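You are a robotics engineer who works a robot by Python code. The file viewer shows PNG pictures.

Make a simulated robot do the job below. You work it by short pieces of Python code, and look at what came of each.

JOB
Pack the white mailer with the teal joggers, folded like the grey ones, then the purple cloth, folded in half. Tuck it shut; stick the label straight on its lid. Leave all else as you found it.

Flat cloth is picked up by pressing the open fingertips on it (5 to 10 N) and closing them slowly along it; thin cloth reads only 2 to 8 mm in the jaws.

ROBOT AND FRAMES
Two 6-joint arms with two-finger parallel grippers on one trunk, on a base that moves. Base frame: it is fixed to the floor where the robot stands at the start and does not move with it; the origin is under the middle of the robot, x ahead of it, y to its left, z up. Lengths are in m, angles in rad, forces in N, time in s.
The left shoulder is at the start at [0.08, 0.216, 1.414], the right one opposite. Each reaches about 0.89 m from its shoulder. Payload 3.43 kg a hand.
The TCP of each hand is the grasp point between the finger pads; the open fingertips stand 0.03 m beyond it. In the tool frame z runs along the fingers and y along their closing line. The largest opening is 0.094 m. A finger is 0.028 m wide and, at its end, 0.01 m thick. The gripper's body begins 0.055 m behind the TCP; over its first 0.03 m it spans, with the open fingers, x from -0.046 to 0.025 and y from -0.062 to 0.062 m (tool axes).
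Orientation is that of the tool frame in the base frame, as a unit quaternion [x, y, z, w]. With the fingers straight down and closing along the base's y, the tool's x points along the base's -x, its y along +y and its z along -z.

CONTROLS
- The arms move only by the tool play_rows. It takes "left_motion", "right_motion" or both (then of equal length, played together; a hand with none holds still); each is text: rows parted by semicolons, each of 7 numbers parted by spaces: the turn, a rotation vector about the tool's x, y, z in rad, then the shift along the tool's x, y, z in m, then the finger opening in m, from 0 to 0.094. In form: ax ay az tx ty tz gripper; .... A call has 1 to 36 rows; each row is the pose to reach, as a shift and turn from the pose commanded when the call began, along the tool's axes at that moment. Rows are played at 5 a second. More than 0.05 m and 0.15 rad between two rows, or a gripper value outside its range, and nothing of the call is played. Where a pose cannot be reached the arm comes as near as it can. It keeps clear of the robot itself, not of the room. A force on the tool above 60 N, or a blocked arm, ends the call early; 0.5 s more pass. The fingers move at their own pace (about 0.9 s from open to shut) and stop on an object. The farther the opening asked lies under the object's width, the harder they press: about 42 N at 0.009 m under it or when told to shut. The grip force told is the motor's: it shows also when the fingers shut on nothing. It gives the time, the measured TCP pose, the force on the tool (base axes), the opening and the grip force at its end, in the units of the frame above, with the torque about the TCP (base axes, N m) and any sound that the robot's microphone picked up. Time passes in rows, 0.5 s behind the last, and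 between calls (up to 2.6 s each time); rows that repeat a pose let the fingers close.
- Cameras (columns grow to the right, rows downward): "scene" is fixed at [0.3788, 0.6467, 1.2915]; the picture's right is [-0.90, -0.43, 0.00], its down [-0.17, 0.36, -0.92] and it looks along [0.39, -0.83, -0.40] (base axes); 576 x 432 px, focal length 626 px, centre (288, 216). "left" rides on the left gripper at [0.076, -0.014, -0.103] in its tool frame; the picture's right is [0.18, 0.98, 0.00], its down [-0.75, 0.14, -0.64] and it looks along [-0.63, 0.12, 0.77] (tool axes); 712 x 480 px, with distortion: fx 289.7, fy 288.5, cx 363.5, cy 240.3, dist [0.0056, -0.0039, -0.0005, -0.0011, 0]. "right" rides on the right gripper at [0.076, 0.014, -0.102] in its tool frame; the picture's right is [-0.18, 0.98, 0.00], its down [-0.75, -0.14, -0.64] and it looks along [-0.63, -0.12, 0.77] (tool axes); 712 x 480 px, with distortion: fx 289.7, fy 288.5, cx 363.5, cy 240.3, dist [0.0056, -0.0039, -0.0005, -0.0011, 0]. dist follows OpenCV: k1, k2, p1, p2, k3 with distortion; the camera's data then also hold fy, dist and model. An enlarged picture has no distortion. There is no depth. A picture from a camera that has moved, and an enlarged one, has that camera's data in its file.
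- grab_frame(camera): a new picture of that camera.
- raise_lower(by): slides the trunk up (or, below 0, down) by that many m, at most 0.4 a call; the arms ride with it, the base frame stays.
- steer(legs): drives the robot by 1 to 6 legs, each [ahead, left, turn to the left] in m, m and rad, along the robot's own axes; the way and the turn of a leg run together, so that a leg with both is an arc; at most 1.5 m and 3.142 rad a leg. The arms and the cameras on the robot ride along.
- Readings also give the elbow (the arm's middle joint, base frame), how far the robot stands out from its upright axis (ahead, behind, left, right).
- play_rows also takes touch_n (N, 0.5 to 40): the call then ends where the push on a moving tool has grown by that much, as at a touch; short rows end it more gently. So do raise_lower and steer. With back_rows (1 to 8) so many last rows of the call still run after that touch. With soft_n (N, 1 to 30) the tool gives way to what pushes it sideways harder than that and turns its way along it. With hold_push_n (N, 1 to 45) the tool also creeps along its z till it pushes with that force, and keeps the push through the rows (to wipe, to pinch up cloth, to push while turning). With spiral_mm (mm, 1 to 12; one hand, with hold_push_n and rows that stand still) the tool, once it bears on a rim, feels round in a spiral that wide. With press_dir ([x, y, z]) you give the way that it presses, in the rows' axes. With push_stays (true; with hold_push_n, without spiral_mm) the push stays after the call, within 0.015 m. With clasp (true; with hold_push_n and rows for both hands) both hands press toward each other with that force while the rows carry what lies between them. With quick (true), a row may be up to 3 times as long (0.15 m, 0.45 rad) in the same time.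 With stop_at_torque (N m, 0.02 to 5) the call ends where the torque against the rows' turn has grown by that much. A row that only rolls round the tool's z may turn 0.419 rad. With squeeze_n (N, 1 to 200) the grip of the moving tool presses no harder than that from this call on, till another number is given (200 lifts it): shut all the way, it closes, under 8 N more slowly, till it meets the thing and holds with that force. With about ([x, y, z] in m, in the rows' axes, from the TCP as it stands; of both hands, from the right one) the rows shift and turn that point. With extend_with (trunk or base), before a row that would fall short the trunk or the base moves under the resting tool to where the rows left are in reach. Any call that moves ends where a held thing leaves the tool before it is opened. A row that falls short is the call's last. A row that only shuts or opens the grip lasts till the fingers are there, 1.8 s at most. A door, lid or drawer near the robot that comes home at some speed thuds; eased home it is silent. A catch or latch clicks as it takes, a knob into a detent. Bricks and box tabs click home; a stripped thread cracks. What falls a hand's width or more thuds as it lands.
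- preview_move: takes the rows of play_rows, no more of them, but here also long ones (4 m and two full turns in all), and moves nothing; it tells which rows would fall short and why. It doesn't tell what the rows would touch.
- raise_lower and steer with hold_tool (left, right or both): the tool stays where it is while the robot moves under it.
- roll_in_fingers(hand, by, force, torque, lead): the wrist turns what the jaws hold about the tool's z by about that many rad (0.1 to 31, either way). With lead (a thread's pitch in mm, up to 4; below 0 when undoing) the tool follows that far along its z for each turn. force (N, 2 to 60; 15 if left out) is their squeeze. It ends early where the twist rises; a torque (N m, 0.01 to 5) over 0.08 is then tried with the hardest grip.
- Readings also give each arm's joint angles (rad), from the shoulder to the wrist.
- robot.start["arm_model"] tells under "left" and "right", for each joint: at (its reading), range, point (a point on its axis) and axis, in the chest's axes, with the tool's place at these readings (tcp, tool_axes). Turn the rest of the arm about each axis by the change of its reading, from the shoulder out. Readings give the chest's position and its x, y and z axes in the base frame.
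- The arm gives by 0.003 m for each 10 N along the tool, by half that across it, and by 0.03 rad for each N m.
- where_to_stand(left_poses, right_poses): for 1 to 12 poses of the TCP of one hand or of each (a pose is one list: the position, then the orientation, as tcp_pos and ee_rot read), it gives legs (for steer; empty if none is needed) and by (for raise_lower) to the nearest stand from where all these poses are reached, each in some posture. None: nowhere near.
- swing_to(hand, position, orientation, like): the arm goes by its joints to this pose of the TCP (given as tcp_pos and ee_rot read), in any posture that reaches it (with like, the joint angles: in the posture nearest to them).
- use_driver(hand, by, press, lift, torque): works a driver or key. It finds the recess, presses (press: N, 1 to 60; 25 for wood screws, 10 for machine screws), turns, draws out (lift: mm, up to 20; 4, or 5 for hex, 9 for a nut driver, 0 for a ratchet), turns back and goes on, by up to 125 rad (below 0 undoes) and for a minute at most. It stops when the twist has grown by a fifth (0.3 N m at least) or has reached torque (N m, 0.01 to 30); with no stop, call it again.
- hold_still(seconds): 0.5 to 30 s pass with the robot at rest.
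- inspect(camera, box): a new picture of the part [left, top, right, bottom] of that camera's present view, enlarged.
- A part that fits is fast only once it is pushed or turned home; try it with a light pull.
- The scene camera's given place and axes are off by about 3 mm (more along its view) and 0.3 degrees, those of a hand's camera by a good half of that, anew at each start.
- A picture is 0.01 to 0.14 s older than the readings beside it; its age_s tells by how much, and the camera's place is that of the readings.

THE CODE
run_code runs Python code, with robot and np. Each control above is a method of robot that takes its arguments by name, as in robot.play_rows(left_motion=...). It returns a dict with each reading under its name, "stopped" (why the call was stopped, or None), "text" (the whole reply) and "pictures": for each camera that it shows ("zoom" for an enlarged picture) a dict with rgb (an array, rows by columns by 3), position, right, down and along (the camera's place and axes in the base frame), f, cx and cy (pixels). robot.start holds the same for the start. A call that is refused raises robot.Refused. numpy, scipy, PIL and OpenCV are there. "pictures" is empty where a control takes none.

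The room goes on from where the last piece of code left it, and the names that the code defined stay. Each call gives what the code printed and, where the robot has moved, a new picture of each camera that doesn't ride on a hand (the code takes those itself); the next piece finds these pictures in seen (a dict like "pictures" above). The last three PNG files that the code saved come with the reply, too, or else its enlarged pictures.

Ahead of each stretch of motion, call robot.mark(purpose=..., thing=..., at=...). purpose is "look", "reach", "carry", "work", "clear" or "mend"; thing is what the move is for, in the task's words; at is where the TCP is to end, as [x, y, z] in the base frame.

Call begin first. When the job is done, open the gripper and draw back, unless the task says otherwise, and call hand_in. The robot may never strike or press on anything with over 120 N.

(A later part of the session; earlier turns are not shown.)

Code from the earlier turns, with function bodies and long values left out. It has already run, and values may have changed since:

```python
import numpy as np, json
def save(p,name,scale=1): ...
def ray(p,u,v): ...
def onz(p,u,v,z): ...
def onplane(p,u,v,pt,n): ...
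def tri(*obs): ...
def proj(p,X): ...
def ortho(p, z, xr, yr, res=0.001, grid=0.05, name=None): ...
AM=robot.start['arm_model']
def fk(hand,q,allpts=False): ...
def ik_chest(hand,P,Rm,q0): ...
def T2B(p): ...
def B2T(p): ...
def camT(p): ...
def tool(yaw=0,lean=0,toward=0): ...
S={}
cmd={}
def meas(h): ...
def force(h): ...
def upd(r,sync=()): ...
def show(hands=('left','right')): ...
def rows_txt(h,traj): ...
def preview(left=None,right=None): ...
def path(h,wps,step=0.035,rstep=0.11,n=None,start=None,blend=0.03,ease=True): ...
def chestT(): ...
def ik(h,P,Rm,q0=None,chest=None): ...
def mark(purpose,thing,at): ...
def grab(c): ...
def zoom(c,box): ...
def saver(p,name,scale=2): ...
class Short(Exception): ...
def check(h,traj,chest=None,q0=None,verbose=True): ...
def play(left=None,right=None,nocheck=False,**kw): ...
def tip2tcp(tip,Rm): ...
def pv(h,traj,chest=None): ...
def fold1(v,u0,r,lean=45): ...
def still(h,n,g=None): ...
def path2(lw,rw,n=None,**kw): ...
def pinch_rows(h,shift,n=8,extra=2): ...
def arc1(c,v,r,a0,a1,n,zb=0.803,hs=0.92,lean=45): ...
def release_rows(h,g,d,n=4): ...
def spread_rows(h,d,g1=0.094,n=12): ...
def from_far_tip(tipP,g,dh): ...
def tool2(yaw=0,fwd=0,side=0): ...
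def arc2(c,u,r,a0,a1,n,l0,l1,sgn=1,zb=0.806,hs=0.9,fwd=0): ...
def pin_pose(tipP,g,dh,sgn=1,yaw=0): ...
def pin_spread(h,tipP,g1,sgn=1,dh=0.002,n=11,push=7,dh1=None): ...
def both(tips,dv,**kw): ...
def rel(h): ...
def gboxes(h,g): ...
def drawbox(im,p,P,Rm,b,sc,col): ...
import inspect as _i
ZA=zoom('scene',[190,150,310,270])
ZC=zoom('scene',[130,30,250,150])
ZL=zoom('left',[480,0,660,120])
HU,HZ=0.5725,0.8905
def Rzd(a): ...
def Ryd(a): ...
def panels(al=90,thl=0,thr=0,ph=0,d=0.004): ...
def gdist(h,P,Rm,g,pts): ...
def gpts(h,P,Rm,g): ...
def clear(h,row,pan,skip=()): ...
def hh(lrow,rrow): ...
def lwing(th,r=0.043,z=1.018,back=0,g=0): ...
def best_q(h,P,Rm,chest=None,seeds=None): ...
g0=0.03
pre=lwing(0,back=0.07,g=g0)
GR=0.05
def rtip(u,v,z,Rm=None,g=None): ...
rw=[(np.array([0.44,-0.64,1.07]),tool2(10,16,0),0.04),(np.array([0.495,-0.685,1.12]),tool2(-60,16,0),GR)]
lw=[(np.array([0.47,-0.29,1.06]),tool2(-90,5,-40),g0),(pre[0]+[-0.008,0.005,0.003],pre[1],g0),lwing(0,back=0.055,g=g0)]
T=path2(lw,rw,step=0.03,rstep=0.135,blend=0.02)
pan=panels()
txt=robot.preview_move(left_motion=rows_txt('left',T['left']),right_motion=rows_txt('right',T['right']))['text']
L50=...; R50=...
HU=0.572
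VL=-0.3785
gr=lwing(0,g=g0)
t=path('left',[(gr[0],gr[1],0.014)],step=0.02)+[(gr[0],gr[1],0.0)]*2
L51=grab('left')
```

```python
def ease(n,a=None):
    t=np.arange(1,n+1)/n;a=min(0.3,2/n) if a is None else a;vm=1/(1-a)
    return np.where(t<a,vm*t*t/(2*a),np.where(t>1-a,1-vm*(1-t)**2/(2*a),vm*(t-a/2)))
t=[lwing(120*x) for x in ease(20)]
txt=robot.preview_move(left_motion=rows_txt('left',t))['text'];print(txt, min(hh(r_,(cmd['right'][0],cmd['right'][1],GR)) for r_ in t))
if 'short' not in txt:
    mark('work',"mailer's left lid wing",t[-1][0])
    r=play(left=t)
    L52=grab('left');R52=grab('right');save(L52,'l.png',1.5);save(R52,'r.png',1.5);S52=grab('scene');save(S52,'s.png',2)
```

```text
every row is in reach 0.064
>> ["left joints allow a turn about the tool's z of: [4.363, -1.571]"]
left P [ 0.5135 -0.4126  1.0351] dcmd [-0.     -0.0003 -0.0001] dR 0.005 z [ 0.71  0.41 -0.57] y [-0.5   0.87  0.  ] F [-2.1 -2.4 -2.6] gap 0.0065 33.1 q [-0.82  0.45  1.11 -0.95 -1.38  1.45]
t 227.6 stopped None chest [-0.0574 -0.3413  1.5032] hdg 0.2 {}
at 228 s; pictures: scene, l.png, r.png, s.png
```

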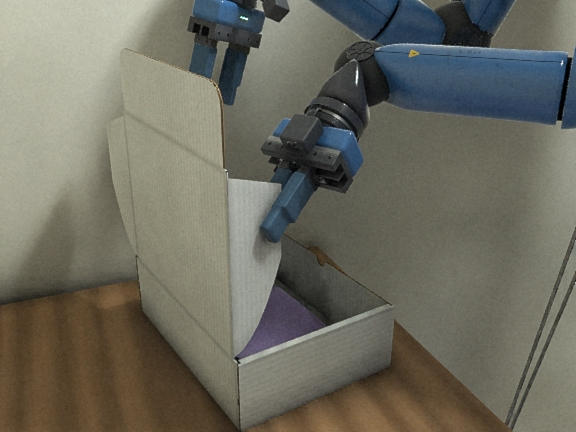

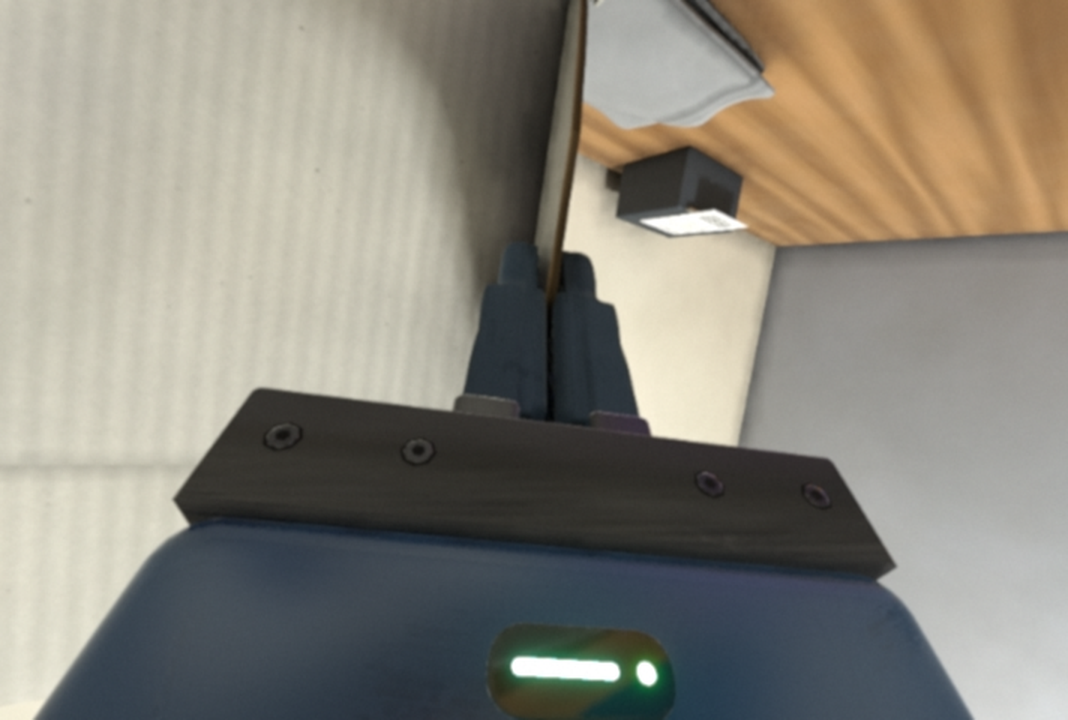

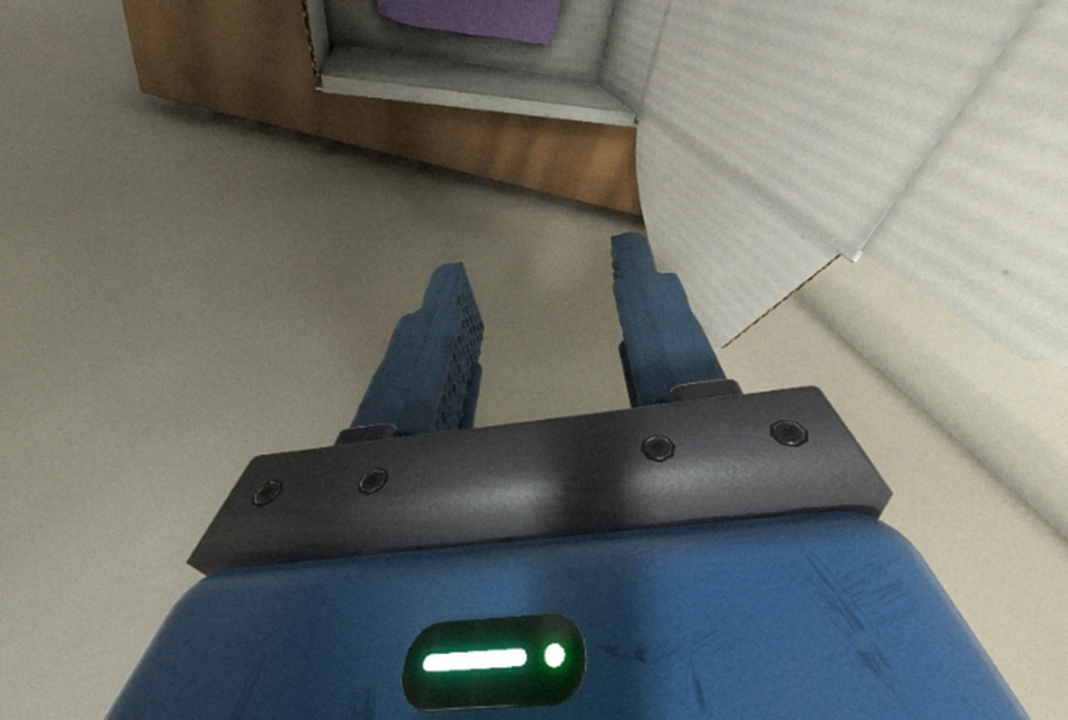

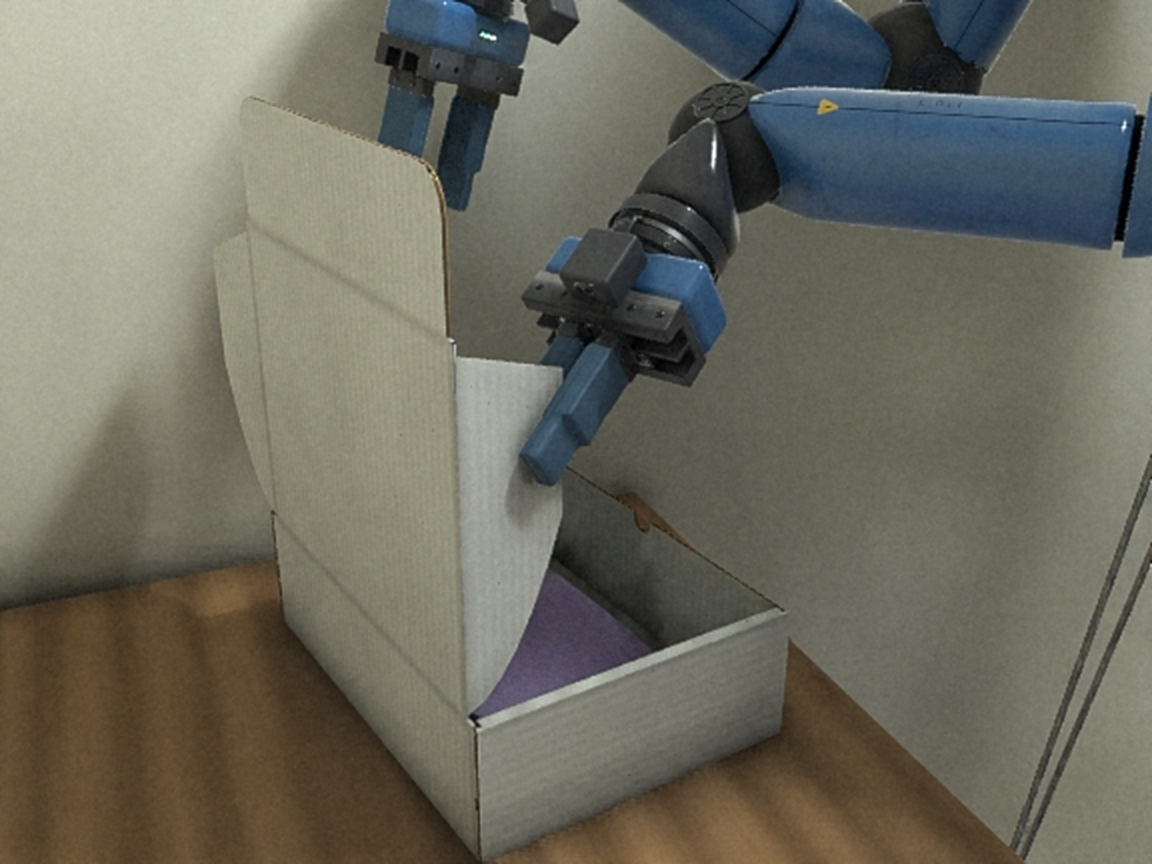

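```python
a=onz(S52,478/2,727/2,0.889);b=onz(S52,788/2,609/2,0.889);c=onz(S52,273/2,513/2,0.889)
print(a,b,c,np.degrees(np.arctan2(*(a-b)[[1,0]])),np.degrees(np.arctan2(*(a-c)[[1,0]]))-90)
a=onz(R52,636/1.5,126/1.5,0.889);b=onz(R52,317/1.5,90/1.5,0.889);print(a,b,np.degrees(np.arctan2(*(a-b)[[1,0]])))
print(tri((R52,838/1.5,256/1.5),(S52,247/2,233/2)),tri((R52,722/1.5,347/1.5),(S52,214/2,249/2)))
Z52=zoom('left',[390,80,520,170]);save(Z52,'z.png',1.5)
```

```text
[ 0.5722 -0.3662  0.889 ] [ 0.3603 -0.4043  0.889 ] [ 0.6264 -0.655   0.889 ] 10.171884466209141 10.632685486374982
[ 0.6271 -0.659   0.889 ] [ 0.4169 -0.6973  0.889 ] 10.307193766121525
(array([ 0.6245, -0.6492,  1.091 ]), [0.0001, 0.0001]) (array([ 0.6378, -0.7236,  1.0635]), [0.0, 0.0])
at 228 s; pictures: z.png
```

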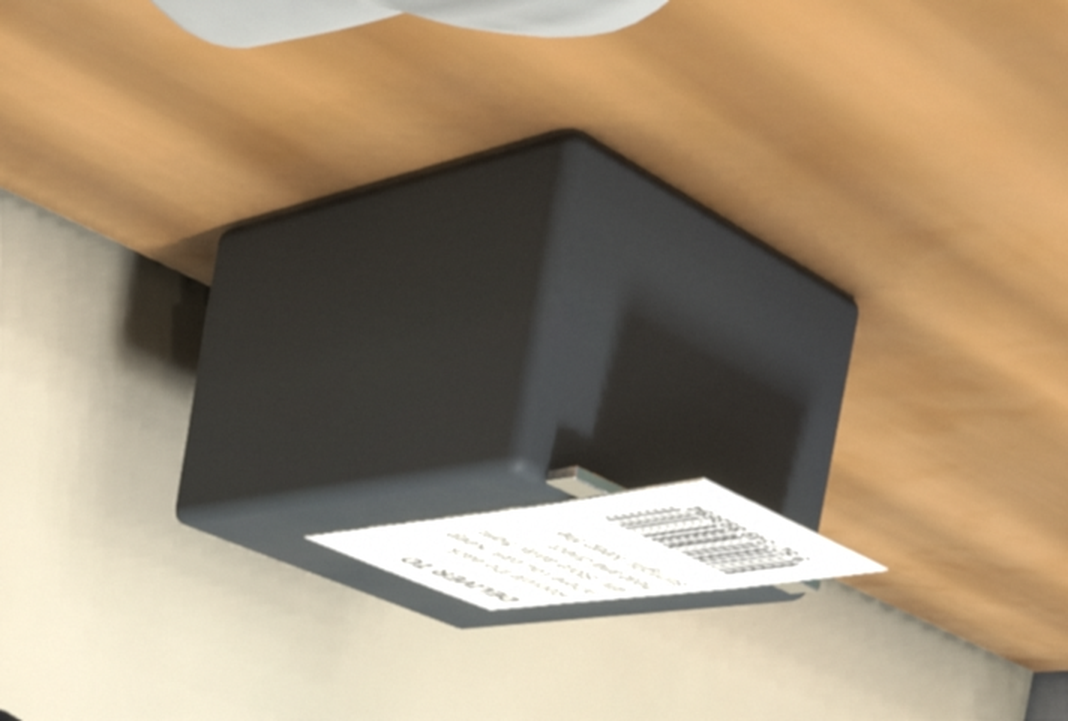

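```python
t=[lwing(120,g=0.03),lwing(118,g=0.045)]+[lwing(118-20*x,g=0.05) for x in ease(5)]
mark('work',"mailer's left lid wing",t[-1][0])
r=play(left=t)
L53=grab('left');R53=grab('right');save(L53,'l.png',1.5);save(R53,'r.png',1.5);S53=grab('scene');save(S53,'s.png',2)
```

```text
>> ["left joints allow a turn about the tool's z of: [4.014, -1.92]"]
left P [ 0.5055 -0.3878  1.0353] dcmd [0.0004 0.0002 0.0001] dR 0.004 z [ 0.81  0.11 -0.58] y [-0.14  0.99  0.  ] F [-2.2 -1.6 -1.9] gap 0.0498 0.1 q [-0.74  0.2   1.48 -0.78 -1.1   1.03]
t 229.8 stopped None chest [-0.0573 -0.3411  1.5032] hdg 0.2 {}
at 230 s; pictures: scene, l.png, r.png, s.png
```

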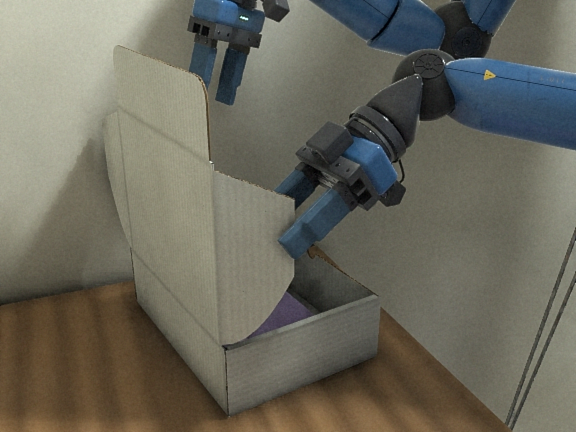

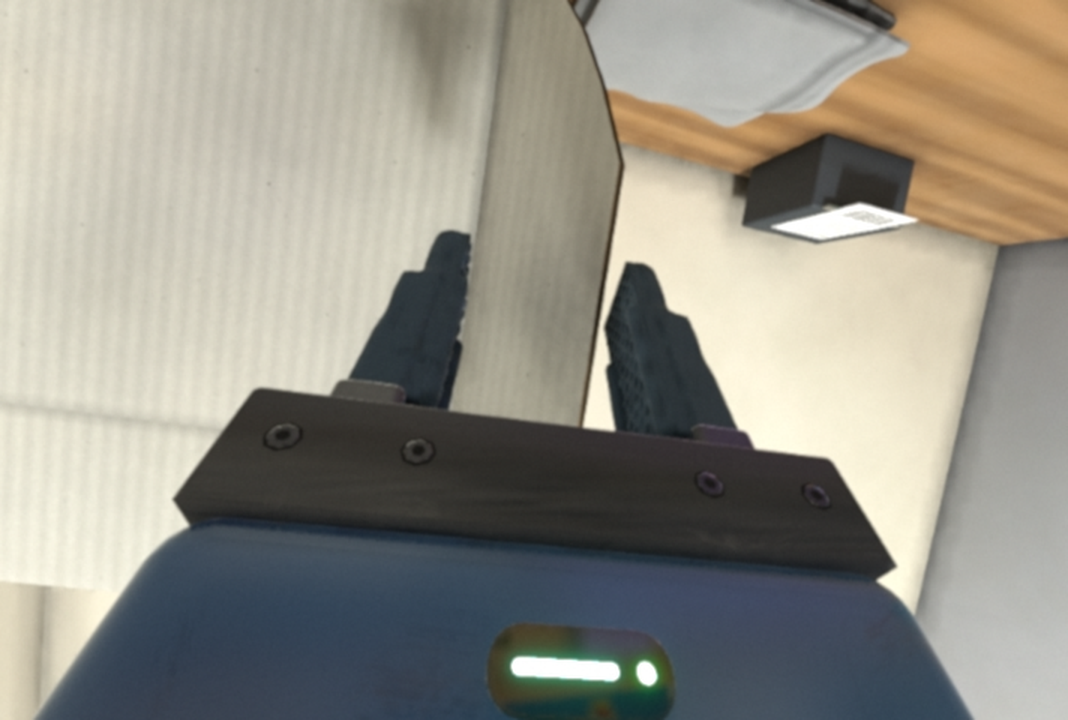

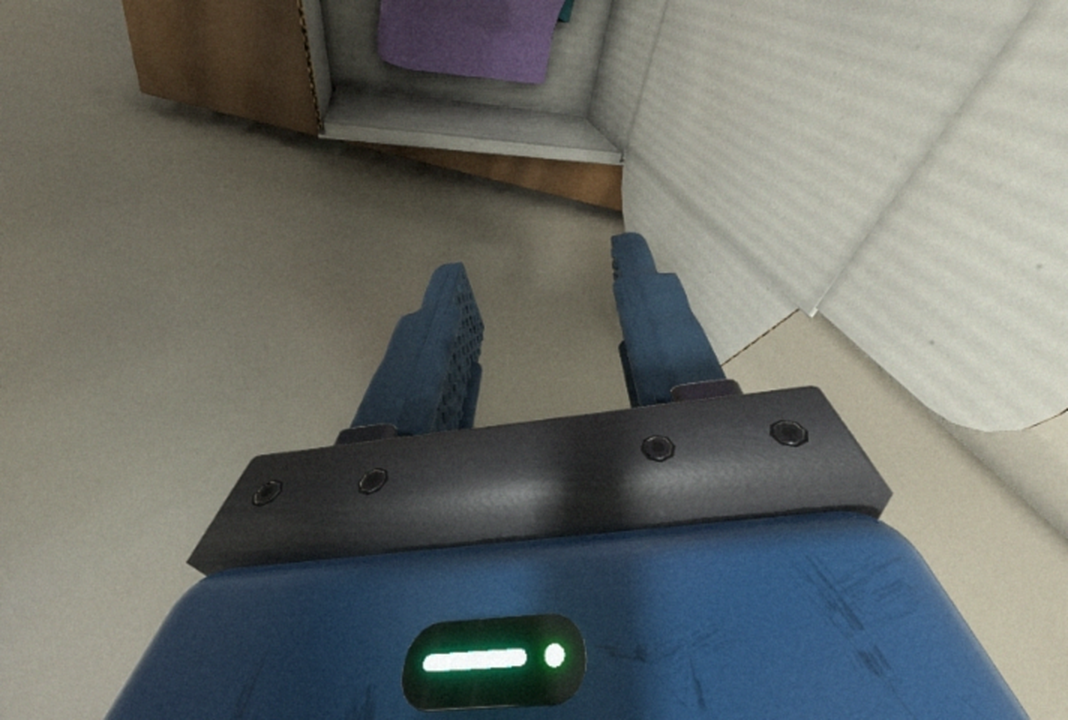

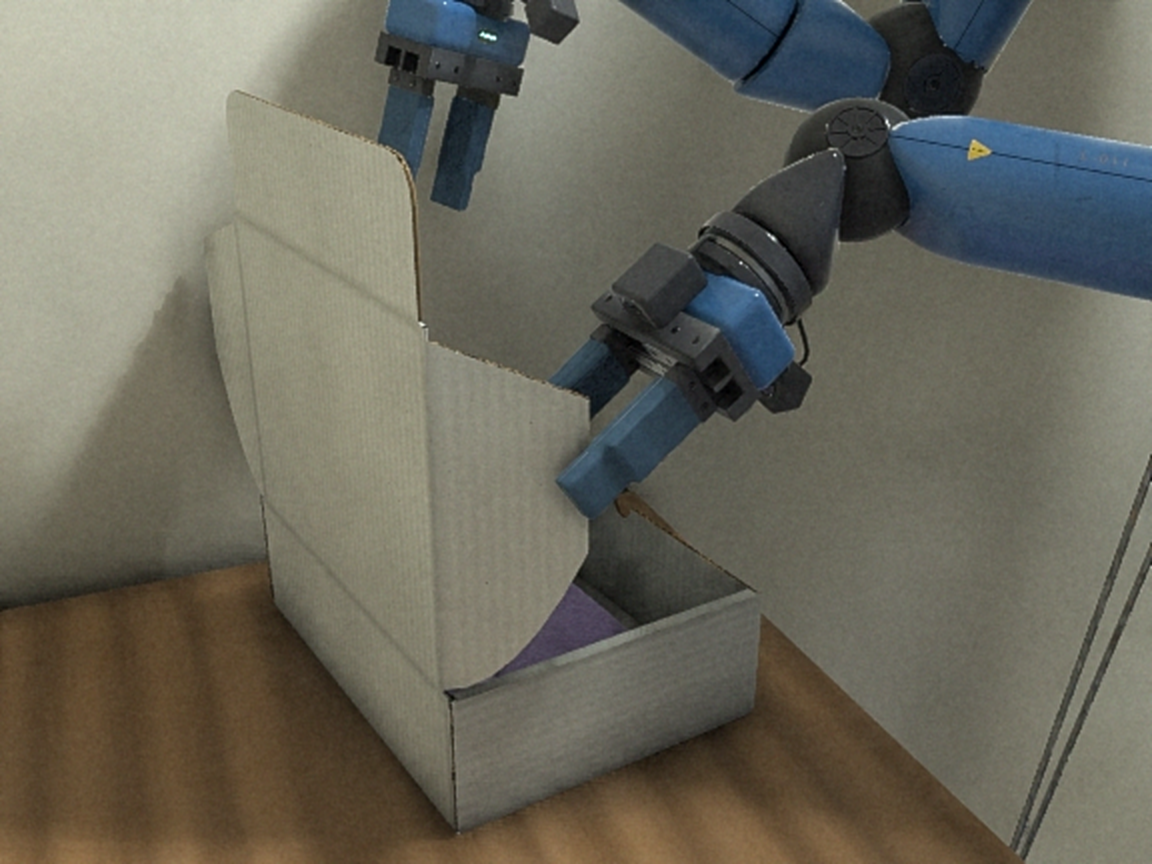

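```python
a=onz(S53,452/2,697/2,0.889);b=onz(S53,758/2,592/2,0.889);c=onz(S53,262/2,494/2,0.889)
print(a,b,c,np.degrees(np.arctan2(*(a-b)[[1,0]])),np.degrees(np.arctan2(*(a-c)[[1,0]]))-90)
a=onz(R53,623/1.5,164/1.5,0.889);b=onz(R53,320/1.5,138/1.5,0.889);print(a,b,np.degrees(np.arctan2(*(a-b)[[1,0]])))
print('Rroot',tri((R53,800/1.5,310/1.5),(S53,234/2,223/2)),'Rtip',onz(S53,205/2,238/2,1.0635))
root=onz(S53,428/2,341/2,1.0932);tip=onz(S53,588/2,398/2,1.0646);low=tri((S53,588/2,551/2),(L53,622/1.5,163/1.5))
print(root,tip,low,np.linalg.norm((tip-root)[:2]),'abs wing',np.degrees(np.arctan2(-(tip-root)[0],(tip-root)[1])))
P,Rm=meas('left');print('wing edge in tool',(np.array([*low[0][:2],1.035])-P)@Rm)
Z53=zoom('left',[330,130,480,290]);save(Z53,'z.png',1.5)
```

```text
[ 0.5767 -0.3969  0.889 ] [ 0.3669 -0.4289  0.889 ] [ 0.6283 -0.6885  0.889 ] 8.655713101211385 10.028933478039761
[ 0.6301 -0.6866  0.889 ] [ 0.4189 -0.7243  0.889 ] 10.134562286096312
Rroot (array([ 0.6284, -0.6764,  1.0917]), [0.0, 0.0]) Rtip [ 0.6394 -0.7567  1.0635]
[ 0.5797 -0.3988  1.0932] [ 0.5098 -0.3672  1.0646] (array([ 0.5087, -0.3703,  0.9789]), [0.0008, 0.0008]) 0.07672530720385508 abs wing 65.71027916247913
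wing edge in tool [-0.003   0.0169  0.0048]
at 230 s; pictures: z.png
```

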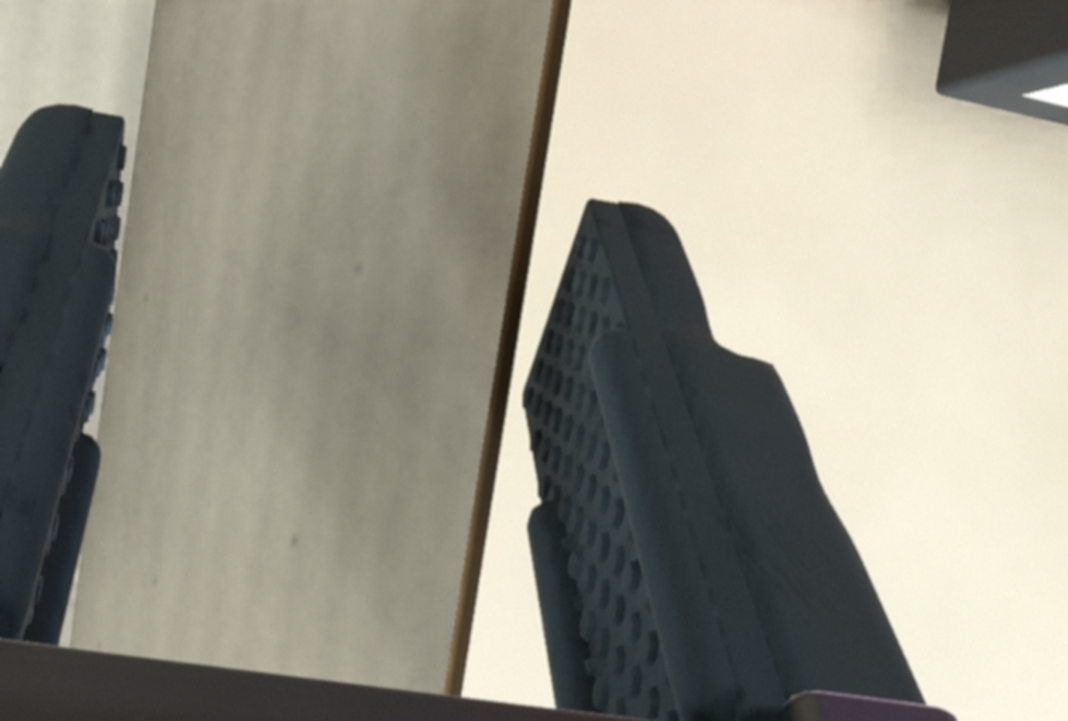

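```python
VR=VL-0.2785
BP=[0.5785,-0.4005,10.1]   # left crease u, v and box heading
def bx(X,bp=None):
    bp=BP if bp is None else bp
    return (np.array(X,float)-[HU,VL,0])@Rzd(bp[2]).T+[bp[0],bp[1],0]
def bpan(al=90,thl=0,thr=0,ph=0,bp=None): return {k:bx(v,bp) for k,v in panels(al,thl,thr,ph).items()}
def lidT(P,Rm,al,bp=None):
    """pose given for the upright nominal lid -> lid at al, box at bp"""
    bp=BP if bp is None else bp;Q=Ryd(-(90-al));H=np.array([HU,0,HZ])
    return bx(H+Q@(P-H),bp),Rzd(bp[2])@Q@Rm
def wingL(th,al=90,lam=50,r=0.045,s=0.128,back=0,g=0,bp=None):
    Rm=Rzd(th)@tool2(-90,0,-lam);t=np.radians(th);w=np.array([-np.sin(t),np.cos(t),0])
    return (*lidT(tip2tcp(np.array([HU,VL,HZ+s])+r*w,Rm)-back*Rm[:,2],Rm,al,bp),g)
def wingR(th,al=90,lam=8,r=0.048,s=0.16,back=0,g=0,bp=None):
    Rm=Rzd(-th)@tool2(-90,0,lam);t=np.radians(th);w=np.array([-np.sin(t),-np.cos(t),0])
    return (*lidT(tip2tcp(np.array([HU,VR,HZ+s])+r*w,Rm)-back*Rm[:,2],Rm,al,bp),g)
def mn(c): return min((v[0],k,v[1]) for k,v in c.items() if k!='wall')
print(Ryd(-45)@np.array([0,0,1.]))
nom=[0.572,-0.36,0]
for lam in(35,40,45,50,55):
  for r_,s_ in((0.045,0.128),(0.05,0.118),(0.052,0.128)):
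    o=[]
    for al in(50,45,40):
        row=wingL(92,al,lam,r_,s_,g=0.0065,bp=nom);c=clear('left',row,bpan(al,92,92,0,nom),skip=('wl',));o.append((c['rim'],round(gpts('left',*row)[:,2].min()-0.8,3)))
    tk=min(clear('left',wingL(92,45,lam,r_,s_,g=0.0065,bp=nom),{'t':bpan(45,92,92,ph,nom)['tuck']})['t'] for ph in(60,75,90,100,110,120))
    print(lam,r_,s_,o,'tuck',tk)
```

```text
[-0.7071  0.      0.7071]
35 0.045 0.128 [((0.049, 'cam'), np.float64(0.09)), ((0.044, 'cam'), np.float64(0.067)), ((0.035, 'f+tip'), np.float64(0.044))] tuck (-0.009, 'motor')
35 0.05 0.118 [((0.043, 'cam'), np.float64(0.079)), ((0.036, 'f+tip'), np.float64(0.056)), ((0.025, 'f+tip'), np.float64(0.033))] tuck (-0.005, 'motor')
35 0.052 0.128 [((0.052, 'f+tip'), np.float64(0.085)), ((0.041, 'f+tip'), np.float64(0.062)), ((0.03, 'f+tip'), np.float64(0.038))] tuck (-0.005, 'f-')
40 0.045 0.128 [((0.041, 'cam'), np.float64(0.077)), ((0.038, 'cam'), np.float64(0.055)), ((0.029, 'rail'), np.float64(0.032))] tuck (-0.007, 'f-')
40 0.05 0.118 [((0.036, 'cam'), np.float64(0.066)), ((0.034, 'cam'), np.float64(0.044)), ((0.019, 'rail'), np.float64(0.022))] tuck (0.003, 'motor')
40 0.052 0.128 [((0.045, 'cam'), np.float64(0.073)), ((0.041, 'f+tip'), np.float64(0.05)), ((0.024, 'rail'), np.float64(0.027))] tuck (-0.001, 'f-')
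45 0.045 0.128 [((0.033, 'cam'), np.float64(0.065)), ((0.033, 'cam'), np.float64(0.043)), ((0.021, 'rail'), np.float64(0.019))] tuck (-0.003, 'f-')
45 0.05 0.118 [((0.03, 'cam'), np.float64(0.054)), ((0.027, 'body'), np.float64(0.033)), ((0.011, 'rail'), np.float64(0.008))] tuck (0.007, 'motor')
45 0.052 0.128 [((0.038, 'cam'), np.float64(0.061)), ((0.035, 'rail'), np.float64(0.038)), ((0.016, 'rail'), np.float64(0.013))] tuck (0.002, 'f-')
50 0.045 0.128 [((0.027, 'cam'), np.float64(0.054)), ((0.028, 'body'), np.float64(0.029)), ((0.013, 'rail'), np.float64(0.006))] tuck (0.001, 'f-')
50 0.05 0.118 [((0.025, 'cam'), np.float64(0.043)), ((0.017, 'body'), np.float64(0.019)), ((0.002, 'rail'), np.float64(-0.005))] tuck (0.011, 'motor')
50 0.052 0.128 [((0.032, 'cam'), np.float64(0.049)), ((0.027, 'body'), np.float64(0.025)), ((0.009, 'rail'), np.float64(0.0))] tuck (0.006, 'f-')
55 0.045 0.128 [((0.021, 'cam'), np.float64(0.04)), ((0.019, 'body'), np.float64(0.017)), ((0.005, 'rail'), np.float64(-0.006))] tuck (0.005, 'f-')
55 0.05 0.118 [((0.024, 'cam'), np.float64(0.029)), ((0.008, 'body'), np.float64(0.006)), ((-0.006, 'rail'), np.float64(-0.016))] tuck (0.016, 'f-')
55 0.052 0.128 [((0.028, 'cam'), np.float64(0.035)), ((0.018, 'body'), np.float64(0.012)), ((0.001, 'rail'), np.float64(-0.012))] tuck (0.009, 'f-')
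at 230 s; pictures: none, as the robot has not moved
```

```python
print('outline',[tuple((onplane(ZL,x/1.5,y/1.5,np.array([0.571,0,0]),np.array([1.,0,0]))-[0,-0.3785,HZ])[[2,1]].round(4)) for x,y in((268,576),(330,478),(437,371),(596,253),(830,120),(1066,9))])
q0=np.array(S['right_joint angles'],float)
for bp in([0.572,-0.368,15],[0.56,-0.36,18],[0.565,-0.35,5],[0.56,-0.35,10]):
  for lam,r_,s_ in((5,0.048,0.163),(12,0.046,0.158)):
    tr=[wingR(0,90,lam,r_,s_,back=b,g=0.03,bp=bp) for b in(0.04,0.04,0.02,0)]+[wingR(t,90,lam,r_,s_,g=0.0065,bp=bp) for t in range(0,98,8)]
    ths=[0]*4+list(range(0,98,8))
    cs=[clear('right',r0,bpan(90,90,t,0,bp),skip=('wr',)) for r0,t in zip(tr,ths)]
    print(bp,lam,'clear',min(mn(c) for c in cs),'wall',min(c['wall'] for c in cs))
    w,q=check('right',tr[:1]*3,verbose=False);w,q=check('right',tr,q0=q)
    low=[wingR(96,a,lam,r_,s_,bp=[bp[0],bp[1],bp[2]*(a-45)/45]) for a in range(90,44,-5)];check('right',low,q0=q)
```

```text
outline [(np.float64(0.0006), np.float64(-0.0017)), (np.float64(0.0026), np.float64(0.0103)), (np.float64(0.0101), np.float64(0.0234)), (np.float64(0.0225), np.float64(0.0368)), (np.float64(0.0397), np.float64(0.0499)), (np.float64(0.0547), np.float64(0.0589))]
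[0.572, -0.368, 15] 5 clear (0.005, 'tuck', 'cam') wall 0.01
right n 17 err 0.0575 margins [1.63 0.93 0.   2.77 0.43 0.19] maxdq 0.2 elbow [ 0.36 -0.64  1.38] [ 0.37 -0.61  1.42]
right n 10 err 0.2022 margins [1.16 0.95 0.   0.76 0.64 0.19] maxdq 0.67 elbow [ 0.17 -0.72  1.19] [ 0.37 -0.61  1.41]
[0.572, -0.368, 15] 12 clear (0.008, 'tuck', 'cam') wall -0.018
right n 17 err 0.0733 margins [1.58 0.95 0.   2.64 0.52 0.23] maxdq 0.18 elbow [ 0.35 -0.65  1.38] [ 0.37 -0.62  1.41]
right n 10 err 0.1949 margins [1.19 0.97 0.   0.5  0.72 0.23] maxdq 0.62 elbow [ 0.16 -0.72  1.18] [ 0.37 -0.62  1.4 ]
[0.56, -0.36, 18] 5 clear (0.005, 'tuck', 'cam') wall 0.022
right n 17 err 0.0566 margins [1.65 0.93 0.   2.77 0.48 0.23] maxdq 0.18 elbow [ 0.36 -0.63  1.39] [ 0.37 -0.61  1.42]
right n 10 err 0.2069 margins [1.15 0.95 0.   0.7  0.64 0.23] maxdq 0.68 elbow [ 0.16 -0.72  1.18] [ 0.37 -0.61  1.41]
[0.56, -0.36, 18] 12 clear (0.008, 'tuck', 'cam') wall -0.004
right n 17 err 0.0722 margins [1.6  0.95 0.   2.64 0.52 0.28] maxdq 0.18 elbow [ 0.36 -0.65  1.38] [ 0.37 -0.62  1.41]
right n 10 err 0.1985 margins [1.18 0.97 0.   0.45 0.7  0.28] maxdq 0.62 elbow [ 0.15 -0.72  1.17] [ 0.37 -0.62  1.4 ]
[0.565, -0.35, 5] 5 clear (0.005, 'tuck', 'cam') wall 0.017
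right n 17 err 0.0040 margins [1.62 1.4  1.   2.77 0.1  0.  ] maxdq 0.15 elbow [ 0.22 -0.62  1.2 ] [ 0.29 -0.58  1.27]
right n 10 err 0.0043 margins [1.57 0.78 0.54 2.55 0.12 0.  ] maxdq 0.18 elbow [-0.07 -0.58  1.14] [ 0.22 -0.53  1.2 ]
[0.565, -0.35, 5] 12 clear (0.008, 'tuck', 'cam') wall -0.013
right n 17 err 0.0036 margins [1.57 1.37 0.91 2.65 0.12 0.  ] maxdq 0.15 elbow [ 0.19 -0.64  1.18] [ 0.29 -0.58  1.28]
right n 10 err 0.0036 margins [1.56 0.76 0.56 2.43 0.22 0.  ] maxdq 0.18 elbow [-0.08 -0.58  1.14] [ 0.19 -0.53  1.18]
[0.56, -0.35, 10] 5 clear (0.005, 'tuck', 'cam') wall 0.022
right n 17 err 0.0000 margins [1.63 1.32 0.82 2.77 0.15 0.06] maxdq 0.15 elbow [ 0.23 -0.62  1.21] [ 0.31 -0.59  1.29]
right n 10 err 0.0000 margins [1.56 0.77 0.55 2.54 0.15 0.05] maxdq 0.19 elbow [-0.07 -0.59  1.14] [ 0.23 -0.53  1.21]
[0.56, -0.35, 10] 12 clear (0.008, 'tuck', 'cam') wall -0.008
right n 17 err 0.0000 margins [1.59 1.26 0.69 2.65 0.2  0.07] maxdq 0.16 elbow [ 0.21 -0.64  1.19] [ 0.32 -0.58  1.31]
right n 10 err 0.0000 margins [1.56 0.75 0.57 2.42 0.25 0.06] maxdq 0.18 elbow [-0.08 -0.58  1.14] [ 0.21 -0.52  1.19]
at 230 s; pictures: none, as the robot has not moved
```

```python
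LW=dict(lam=45,r=0.05,s=0.118)
g1=wingL(55.6,90,g=0.03,**LW)
t=path('left',[g1],step=0.02,rstep=0.11)
pan=bpan(90,55.6,0,0)
print([clear('left',r_,pan)['wl'] for r_ in t]);check('left',t)
print(robot.preview_move(left_motion=rows_txt('left',t))['text'])
for bp in([0.56,-0.352,12],[0.56,-0.352,15],[0.56,-0.352,19]):
    q=q0.copy();q[3]=1.2;q[2]=0
    tr=path('right',[wingR(0,90,5,0.048,0.163,back=0.04,g=0.03,bp=bp),wingR(0,90,5,0.048,0.163,g=0.03,bp=bp)],step=0.01)+[wingR(t_,90,5,0.048,0.163,bp=bp) for t_ in range(0,98,4)]
    check('right',tr)
```

```text
[(0.006, 'f+'), (0.007, 'f+'), (0.008, 'f+'), (0.01, 'f+'), (0.012, 'f+'), (0.014, 'f+'), (0.015, 'f+tip')]
left n 7 err 0.0000 margins [1.14 1.28 0.94 2.11 0.94 2.02] maxdq 0.19 elbow [ 0.09 -0.19  1.15] [ 0.1  -0.16  1.15]
every row is in reach
right n 44 err 0.0000 margins [1.57 1.27 0.71 2.77 0.1  0.1 ] maxdq 0.09 elbow [ 0.17 -0.62  1.17] [ 0.32 -0.59  1.3 ]
right n 46 err 0.0000 margins [1.57 1.16 0.49 2.77 0.1  0.15] maxdq 0.1 elbow [ 0.17 -0.62  1.17] [ 0.34 -0.59  1.34]
right n 48 err 0.0542 margins [1.57 0.93 0.   2.77 0.11 0.23] maxdq 0.26 elbow [ 0.17 -0.63  1.17] [ 0.37 -0.6   1.42]
at 230 s; pictures: scene
```

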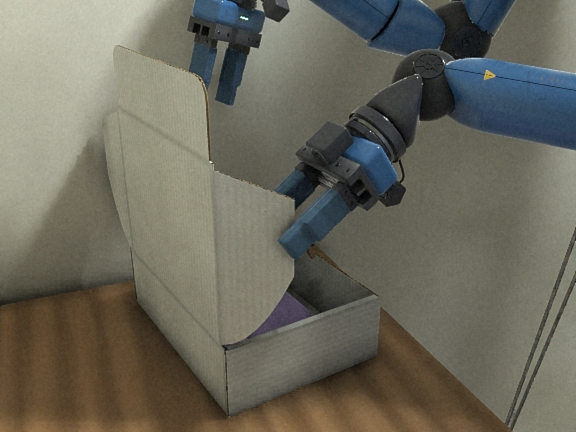

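```python
mark('mend',"mailer's left lid wing",g1[0])
t=path('left',[(g1[0],g1[1],0.022)],step=0.02,rstep=0.11)+[(g1[0],g1[1],0.0)]*2
r=play(left=t,squeeze_n=35)
S54=grab('scene')
ts=ease(9);t=[wingL(55.6-20*min(1,x*1.6),90,bp=[0.5785+(0.556-0.5785)*x,-0.4005+(-0.352+0.4005)*x,10.1],**LW) for x in ts]
if 0.003<S['left_finger_gap']<0.009:
    mark('mend','mailer',t[-1][0]);r=play(left=t)
S55=grab('scene');R55=grab('right');L55=grab('left');save(S55,'s.png',2);save(R55,'r.png',1.5);save(L55,'l.png',1.5)
```

```text
>> ['left_mean force: [-0.37, -1.66, -0.45]', 'right_mean force: [-0.29, 1.1, 0.78]', "left joints allow a turn about the tool's z of: [2.967, -2.793]"]
left P [ 0.5137 -0.3716  1.0296] dcmd [ 0.0001 -0.0004 -0.0001] dR 0.006 z [ 0.64 -0.29 -0.71] y [ 0.41  0.91 -0.  ] F [-0.7  0.  -0.8] gap 0.0063 39.4 q [-0.48  0.14  1.63 -0.04 -0.99  0.06]
t 233.0 stopped None chest [-0.0575 -0.3408  1.5032] hdg 0.2 {}
>> ["left joints allow a turn about the tool's z of: [2.269, -3.491]"]
left P [ 0.5053 -0.3028  1.0294] dcmd [ 0.0002 -0.0005 -0.0003] dR 0.004 z [ 0.51 -0.5  -0.7 ] y [ 0.7   0.72 -0.  ] F [-0.7 -1.7 -0.6] gap 0.0063 39.7 q [-0.2   0.09  1.69  0.44 -1.12 -0.63]
t 235.1 stopped None chest [-0.0574 -0.3411  1.5032] hdg 0.2 {}
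at 235 s; pictures: scene, s.png, r.png, l.png
```

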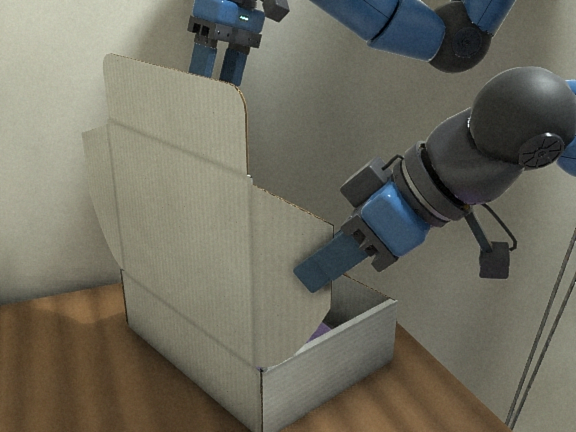

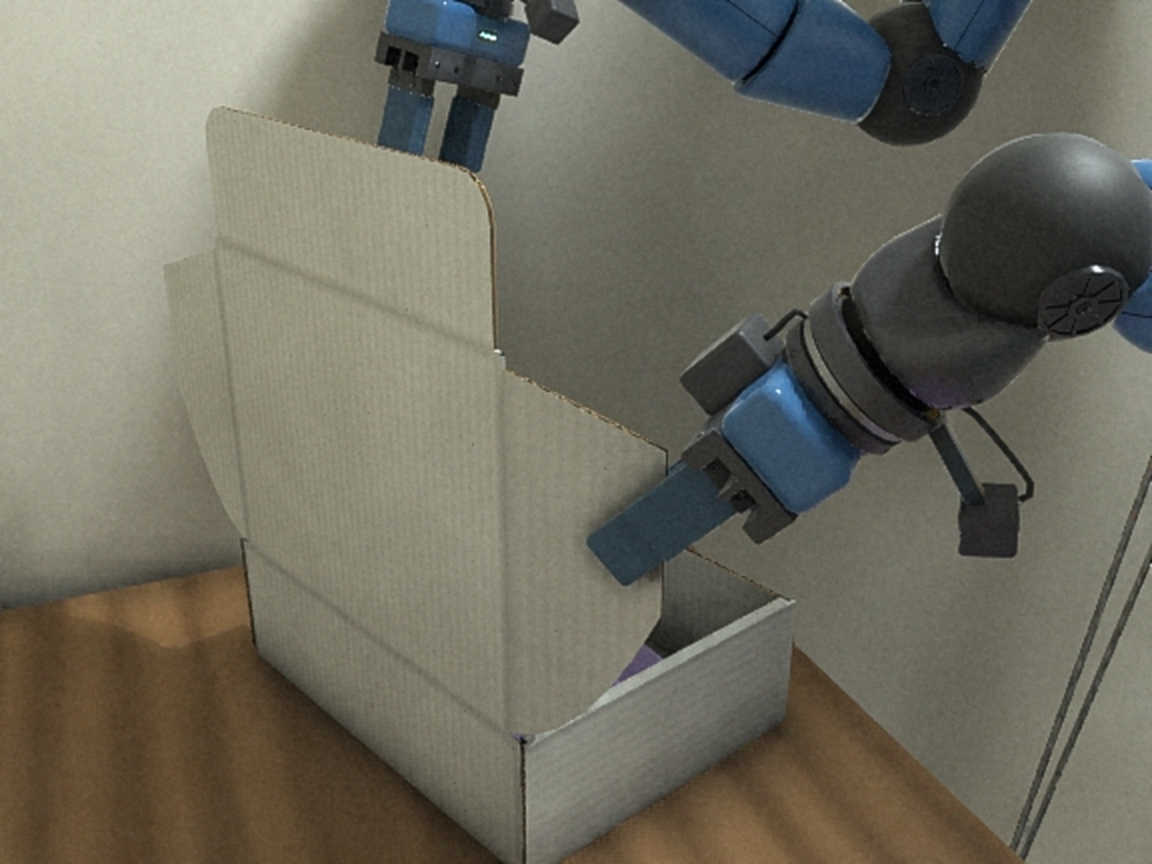

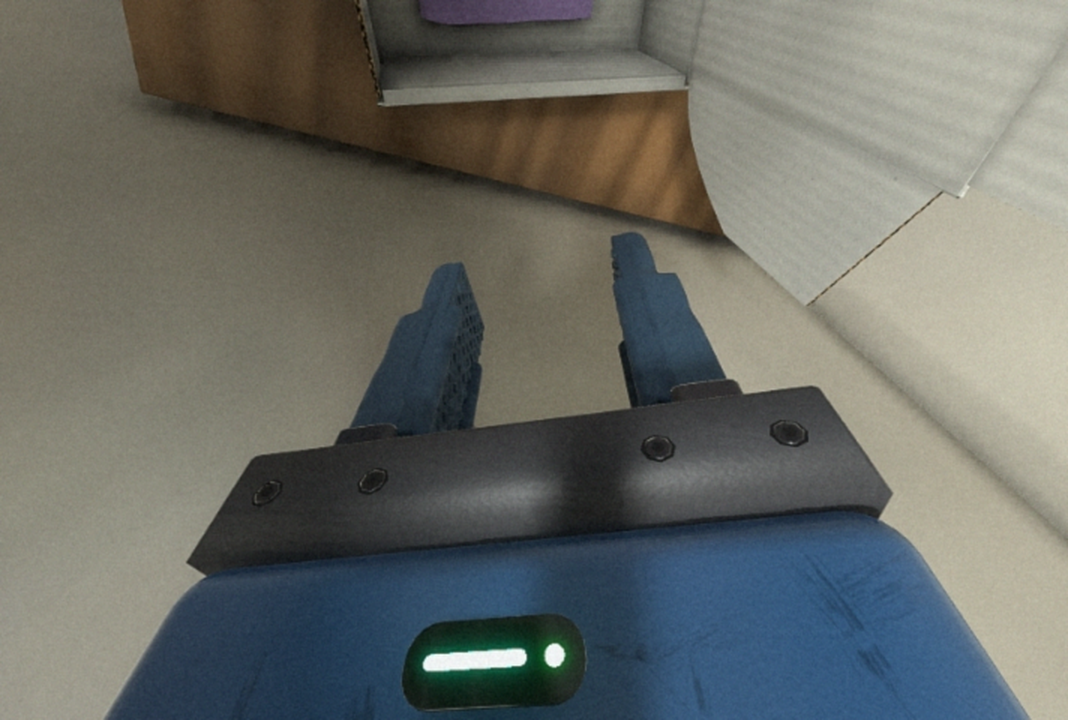

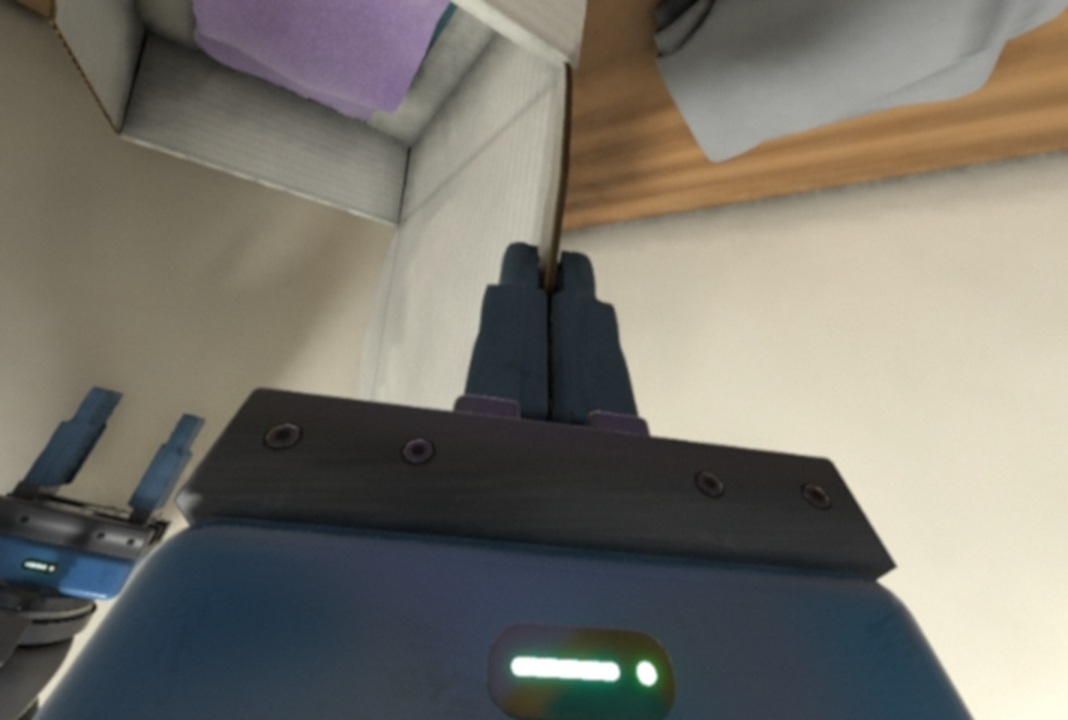

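```python
a=onz(S55,523/2,743/2,0.889);b=onz(S55,795/2,601/2,0.889);c=onz(S55,241/2,540/2,0.889)
print(a,b,c,np.degrees(np.arctan2(*(a-b)[[1,0]])),np.degrees(np.arctan2(*(a-c)[[1,0]]))-90)
a=onz(R55,688/1.5,89/1.5,0.889);b=onz(R55,380/1.5,106/1.5,0.889);print(a,b,np.degrees(np.arctan2(*(a-b)[[1,0]])))
print('Rroot',tri((R55,941/1.5,192/1.5),(S55,215/2,250/2)),'Rtip',tri((R55,807/1.5,304/1.5),(S55,164/2,267/2)))
print('Lroot',onz(S55,506/2,369/2,1.0932),'Ltip',onz(S55,667/2,451/2,1.0646))
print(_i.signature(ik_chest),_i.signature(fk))
M=AM['right'];print(np.round(M['point'],3))
```

```text
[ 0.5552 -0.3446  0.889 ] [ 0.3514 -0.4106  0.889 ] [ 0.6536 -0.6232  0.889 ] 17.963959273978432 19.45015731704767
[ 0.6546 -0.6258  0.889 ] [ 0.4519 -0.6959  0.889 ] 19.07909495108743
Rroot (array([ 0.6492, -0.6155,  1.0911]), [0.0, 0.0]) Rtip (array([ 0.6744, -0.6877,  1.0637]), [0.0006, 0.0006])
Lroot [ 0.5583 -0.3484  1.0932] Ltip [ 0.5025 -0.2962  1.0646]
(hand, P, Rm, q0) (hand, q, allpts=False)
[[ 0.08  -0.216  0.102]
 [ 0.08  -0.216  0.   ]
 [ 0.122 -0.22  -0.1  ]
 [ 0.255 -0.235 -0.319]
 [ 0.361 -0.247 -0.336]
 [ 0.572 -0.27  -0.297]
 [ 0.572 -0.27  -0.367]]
at 235 s; pictures: none, as the robot has not moved
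```

```python
BP=[0.5567,-0.3525,19.3];RW=dict(lam=6,r=0.047,s=0.165)
def lean(row,a,beta):
    P,Rm,g=row;tip=P+0.03*Rm[:,2];Q=Rzd(beta)@Ryd(-a)@Rzd(-beta);R2=Q@Rm
    return (tip-0.03*R2[:,2],R2,g)
hv=lean(wingR(0,90,back=0.04,g=0.035,**RW),11,BP[2]);dn=lean(wingR(0,90,g=0.022,**RW),9,BP[2])
t1=path('right',[hv],step=0.025)
t2=path('right',[dn],step=0.015,start=hv)
t3=[lean(wingR(0,90,g=0.018,bp=[BP[0],BP[1],19.3-7.3*x],**RW),9*(1-x),19.3-7.3*x) for x in ease(6)]
w,q=check('right',t1);w,q=check('right',t2,q0=q);w,q=check('right',t3,q0=q)
pan=bpan(90,26,0,0)
for r_ in t1+t2: c=clear('right',r_,pan);print(mn(c),c['tuck'],c['wall'])
c=clear('right',t3[-1],bpan(90,33,0,0,[BP[0],BP[1],12]));print(c)
print(robot.preview_move(right_motion=rows_txt('right',t1+t2+t3))['text'])
```

```text
right n 9 err 0.0000 margins [1.57 1.26 0.76 2.67 0.12 1.99] maxdq 0.17 elbow [ 0.17 -0.63  1.17] [ 0.32 -0.6   1.31]
right n 5 err 0.0000 margins [1.63 1.24 0.63 2.67 0.38 1.99] maxdq 0.05 elbow [ 0.32 -0.63  1.31] [ 0.33 -0.63  1.32]
right n 6 err 0.0000 margins [1.64 1.24 0.64 2.7  0.31 1.86] maxdq 0.04 elbow [ 0.32 -0.62  1.3 ] [ 0.33 -0.62  1.31]
(0.119, 'wr', 'f+tip') (0.121, 'f+') 0.023
(0.101, 'wr', 'f+tip') (0.103, 'f+') 0.023
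(0.082, 'wr', 'f+tip') (0.083, 'f+') 0.022
(0.061, 'tuck', 'rail') (0.061, 'rail') 0.021
(0.042, 'tuck', 'rail') (0.042, 'rail') 0.02
(0.026, 'wr', 'f+tip') (0.031, 'rail') 0.018
(0.018, 'wr', 'f+tip') (0.034, 'f+tip') 0.017
(0.022, 'wr', 'f+tip') (0.04, 'f+tip') 0.016
(0.022, 'wr', 'f-tip') (0.043, 'rail') 0.016
(0.019, 'wr', 'f-tip') (0.043, 'rail') 0.017
(0.015, 'wr', 'f-tip') (0.035, 'cam') 0.018
(0.012, 'wr', 'f+tip') (0.024, 'cam') 0.02
(0.008, 'wr', 'f+tip') (0.014, 'cam') 0.022
(0.007, 'wr', 'f+') (0.01, 'cam') 0.022
{'lid': (0.034, 'f+tip'), 'tuck': (0.008, 'cam'), 'wl': (0.253, 'cam'), 'wr': (0.009, 'f-tip'), 'rim': (0.17, 'f-tip'), 'wall': 0.022}
every row is in reach
at 235 s; pictures: scene
```

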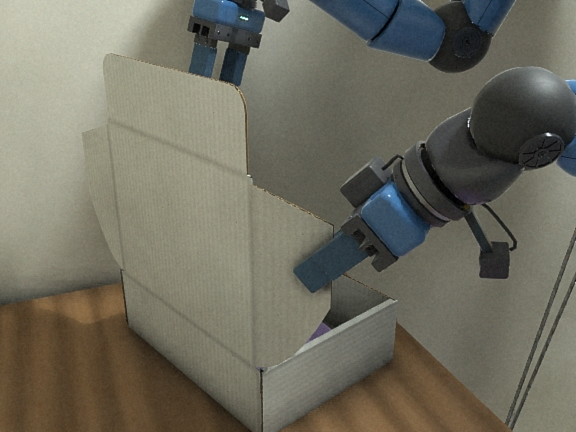

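```python
t=path('right',[(hv[0]+[0,0,0.004],hv[1],0.035),dn],step=0.022,blend=0.012)
print(min(mn(clear('right',r_,pan)) for r_ in t))
mark('reach',"mailer's right lid wing",dn[0]);r=play(right=t)
S56=grab('scene');R56=grab('right');save(S56,'s.png',2);save(R56,'r.png',1.5)
```

```text
(0.007, 'wr', 'f+')
>> ["right joints allow a turn about the tool's z of: [1.92, -4.014]"]
right P [ 0.6612 -0.6641  1.0853] dcmd [0.0003 0.0001 0.0003] dR 0.002 z [ 0.11  0.15 -0.98] y [0.93 0.33 0.16] F [ 1.3 -0.3  1.2] gap 0.0213 0.0 q [ 0.22  0.93  0.67  0.17 -1.52  1.  ]
t 238.3 stopped None chest [-0.0575 -0.341   1.5032] hdg 0.2 {}
at 238 s; pictures: scene, s.png, r.png
```

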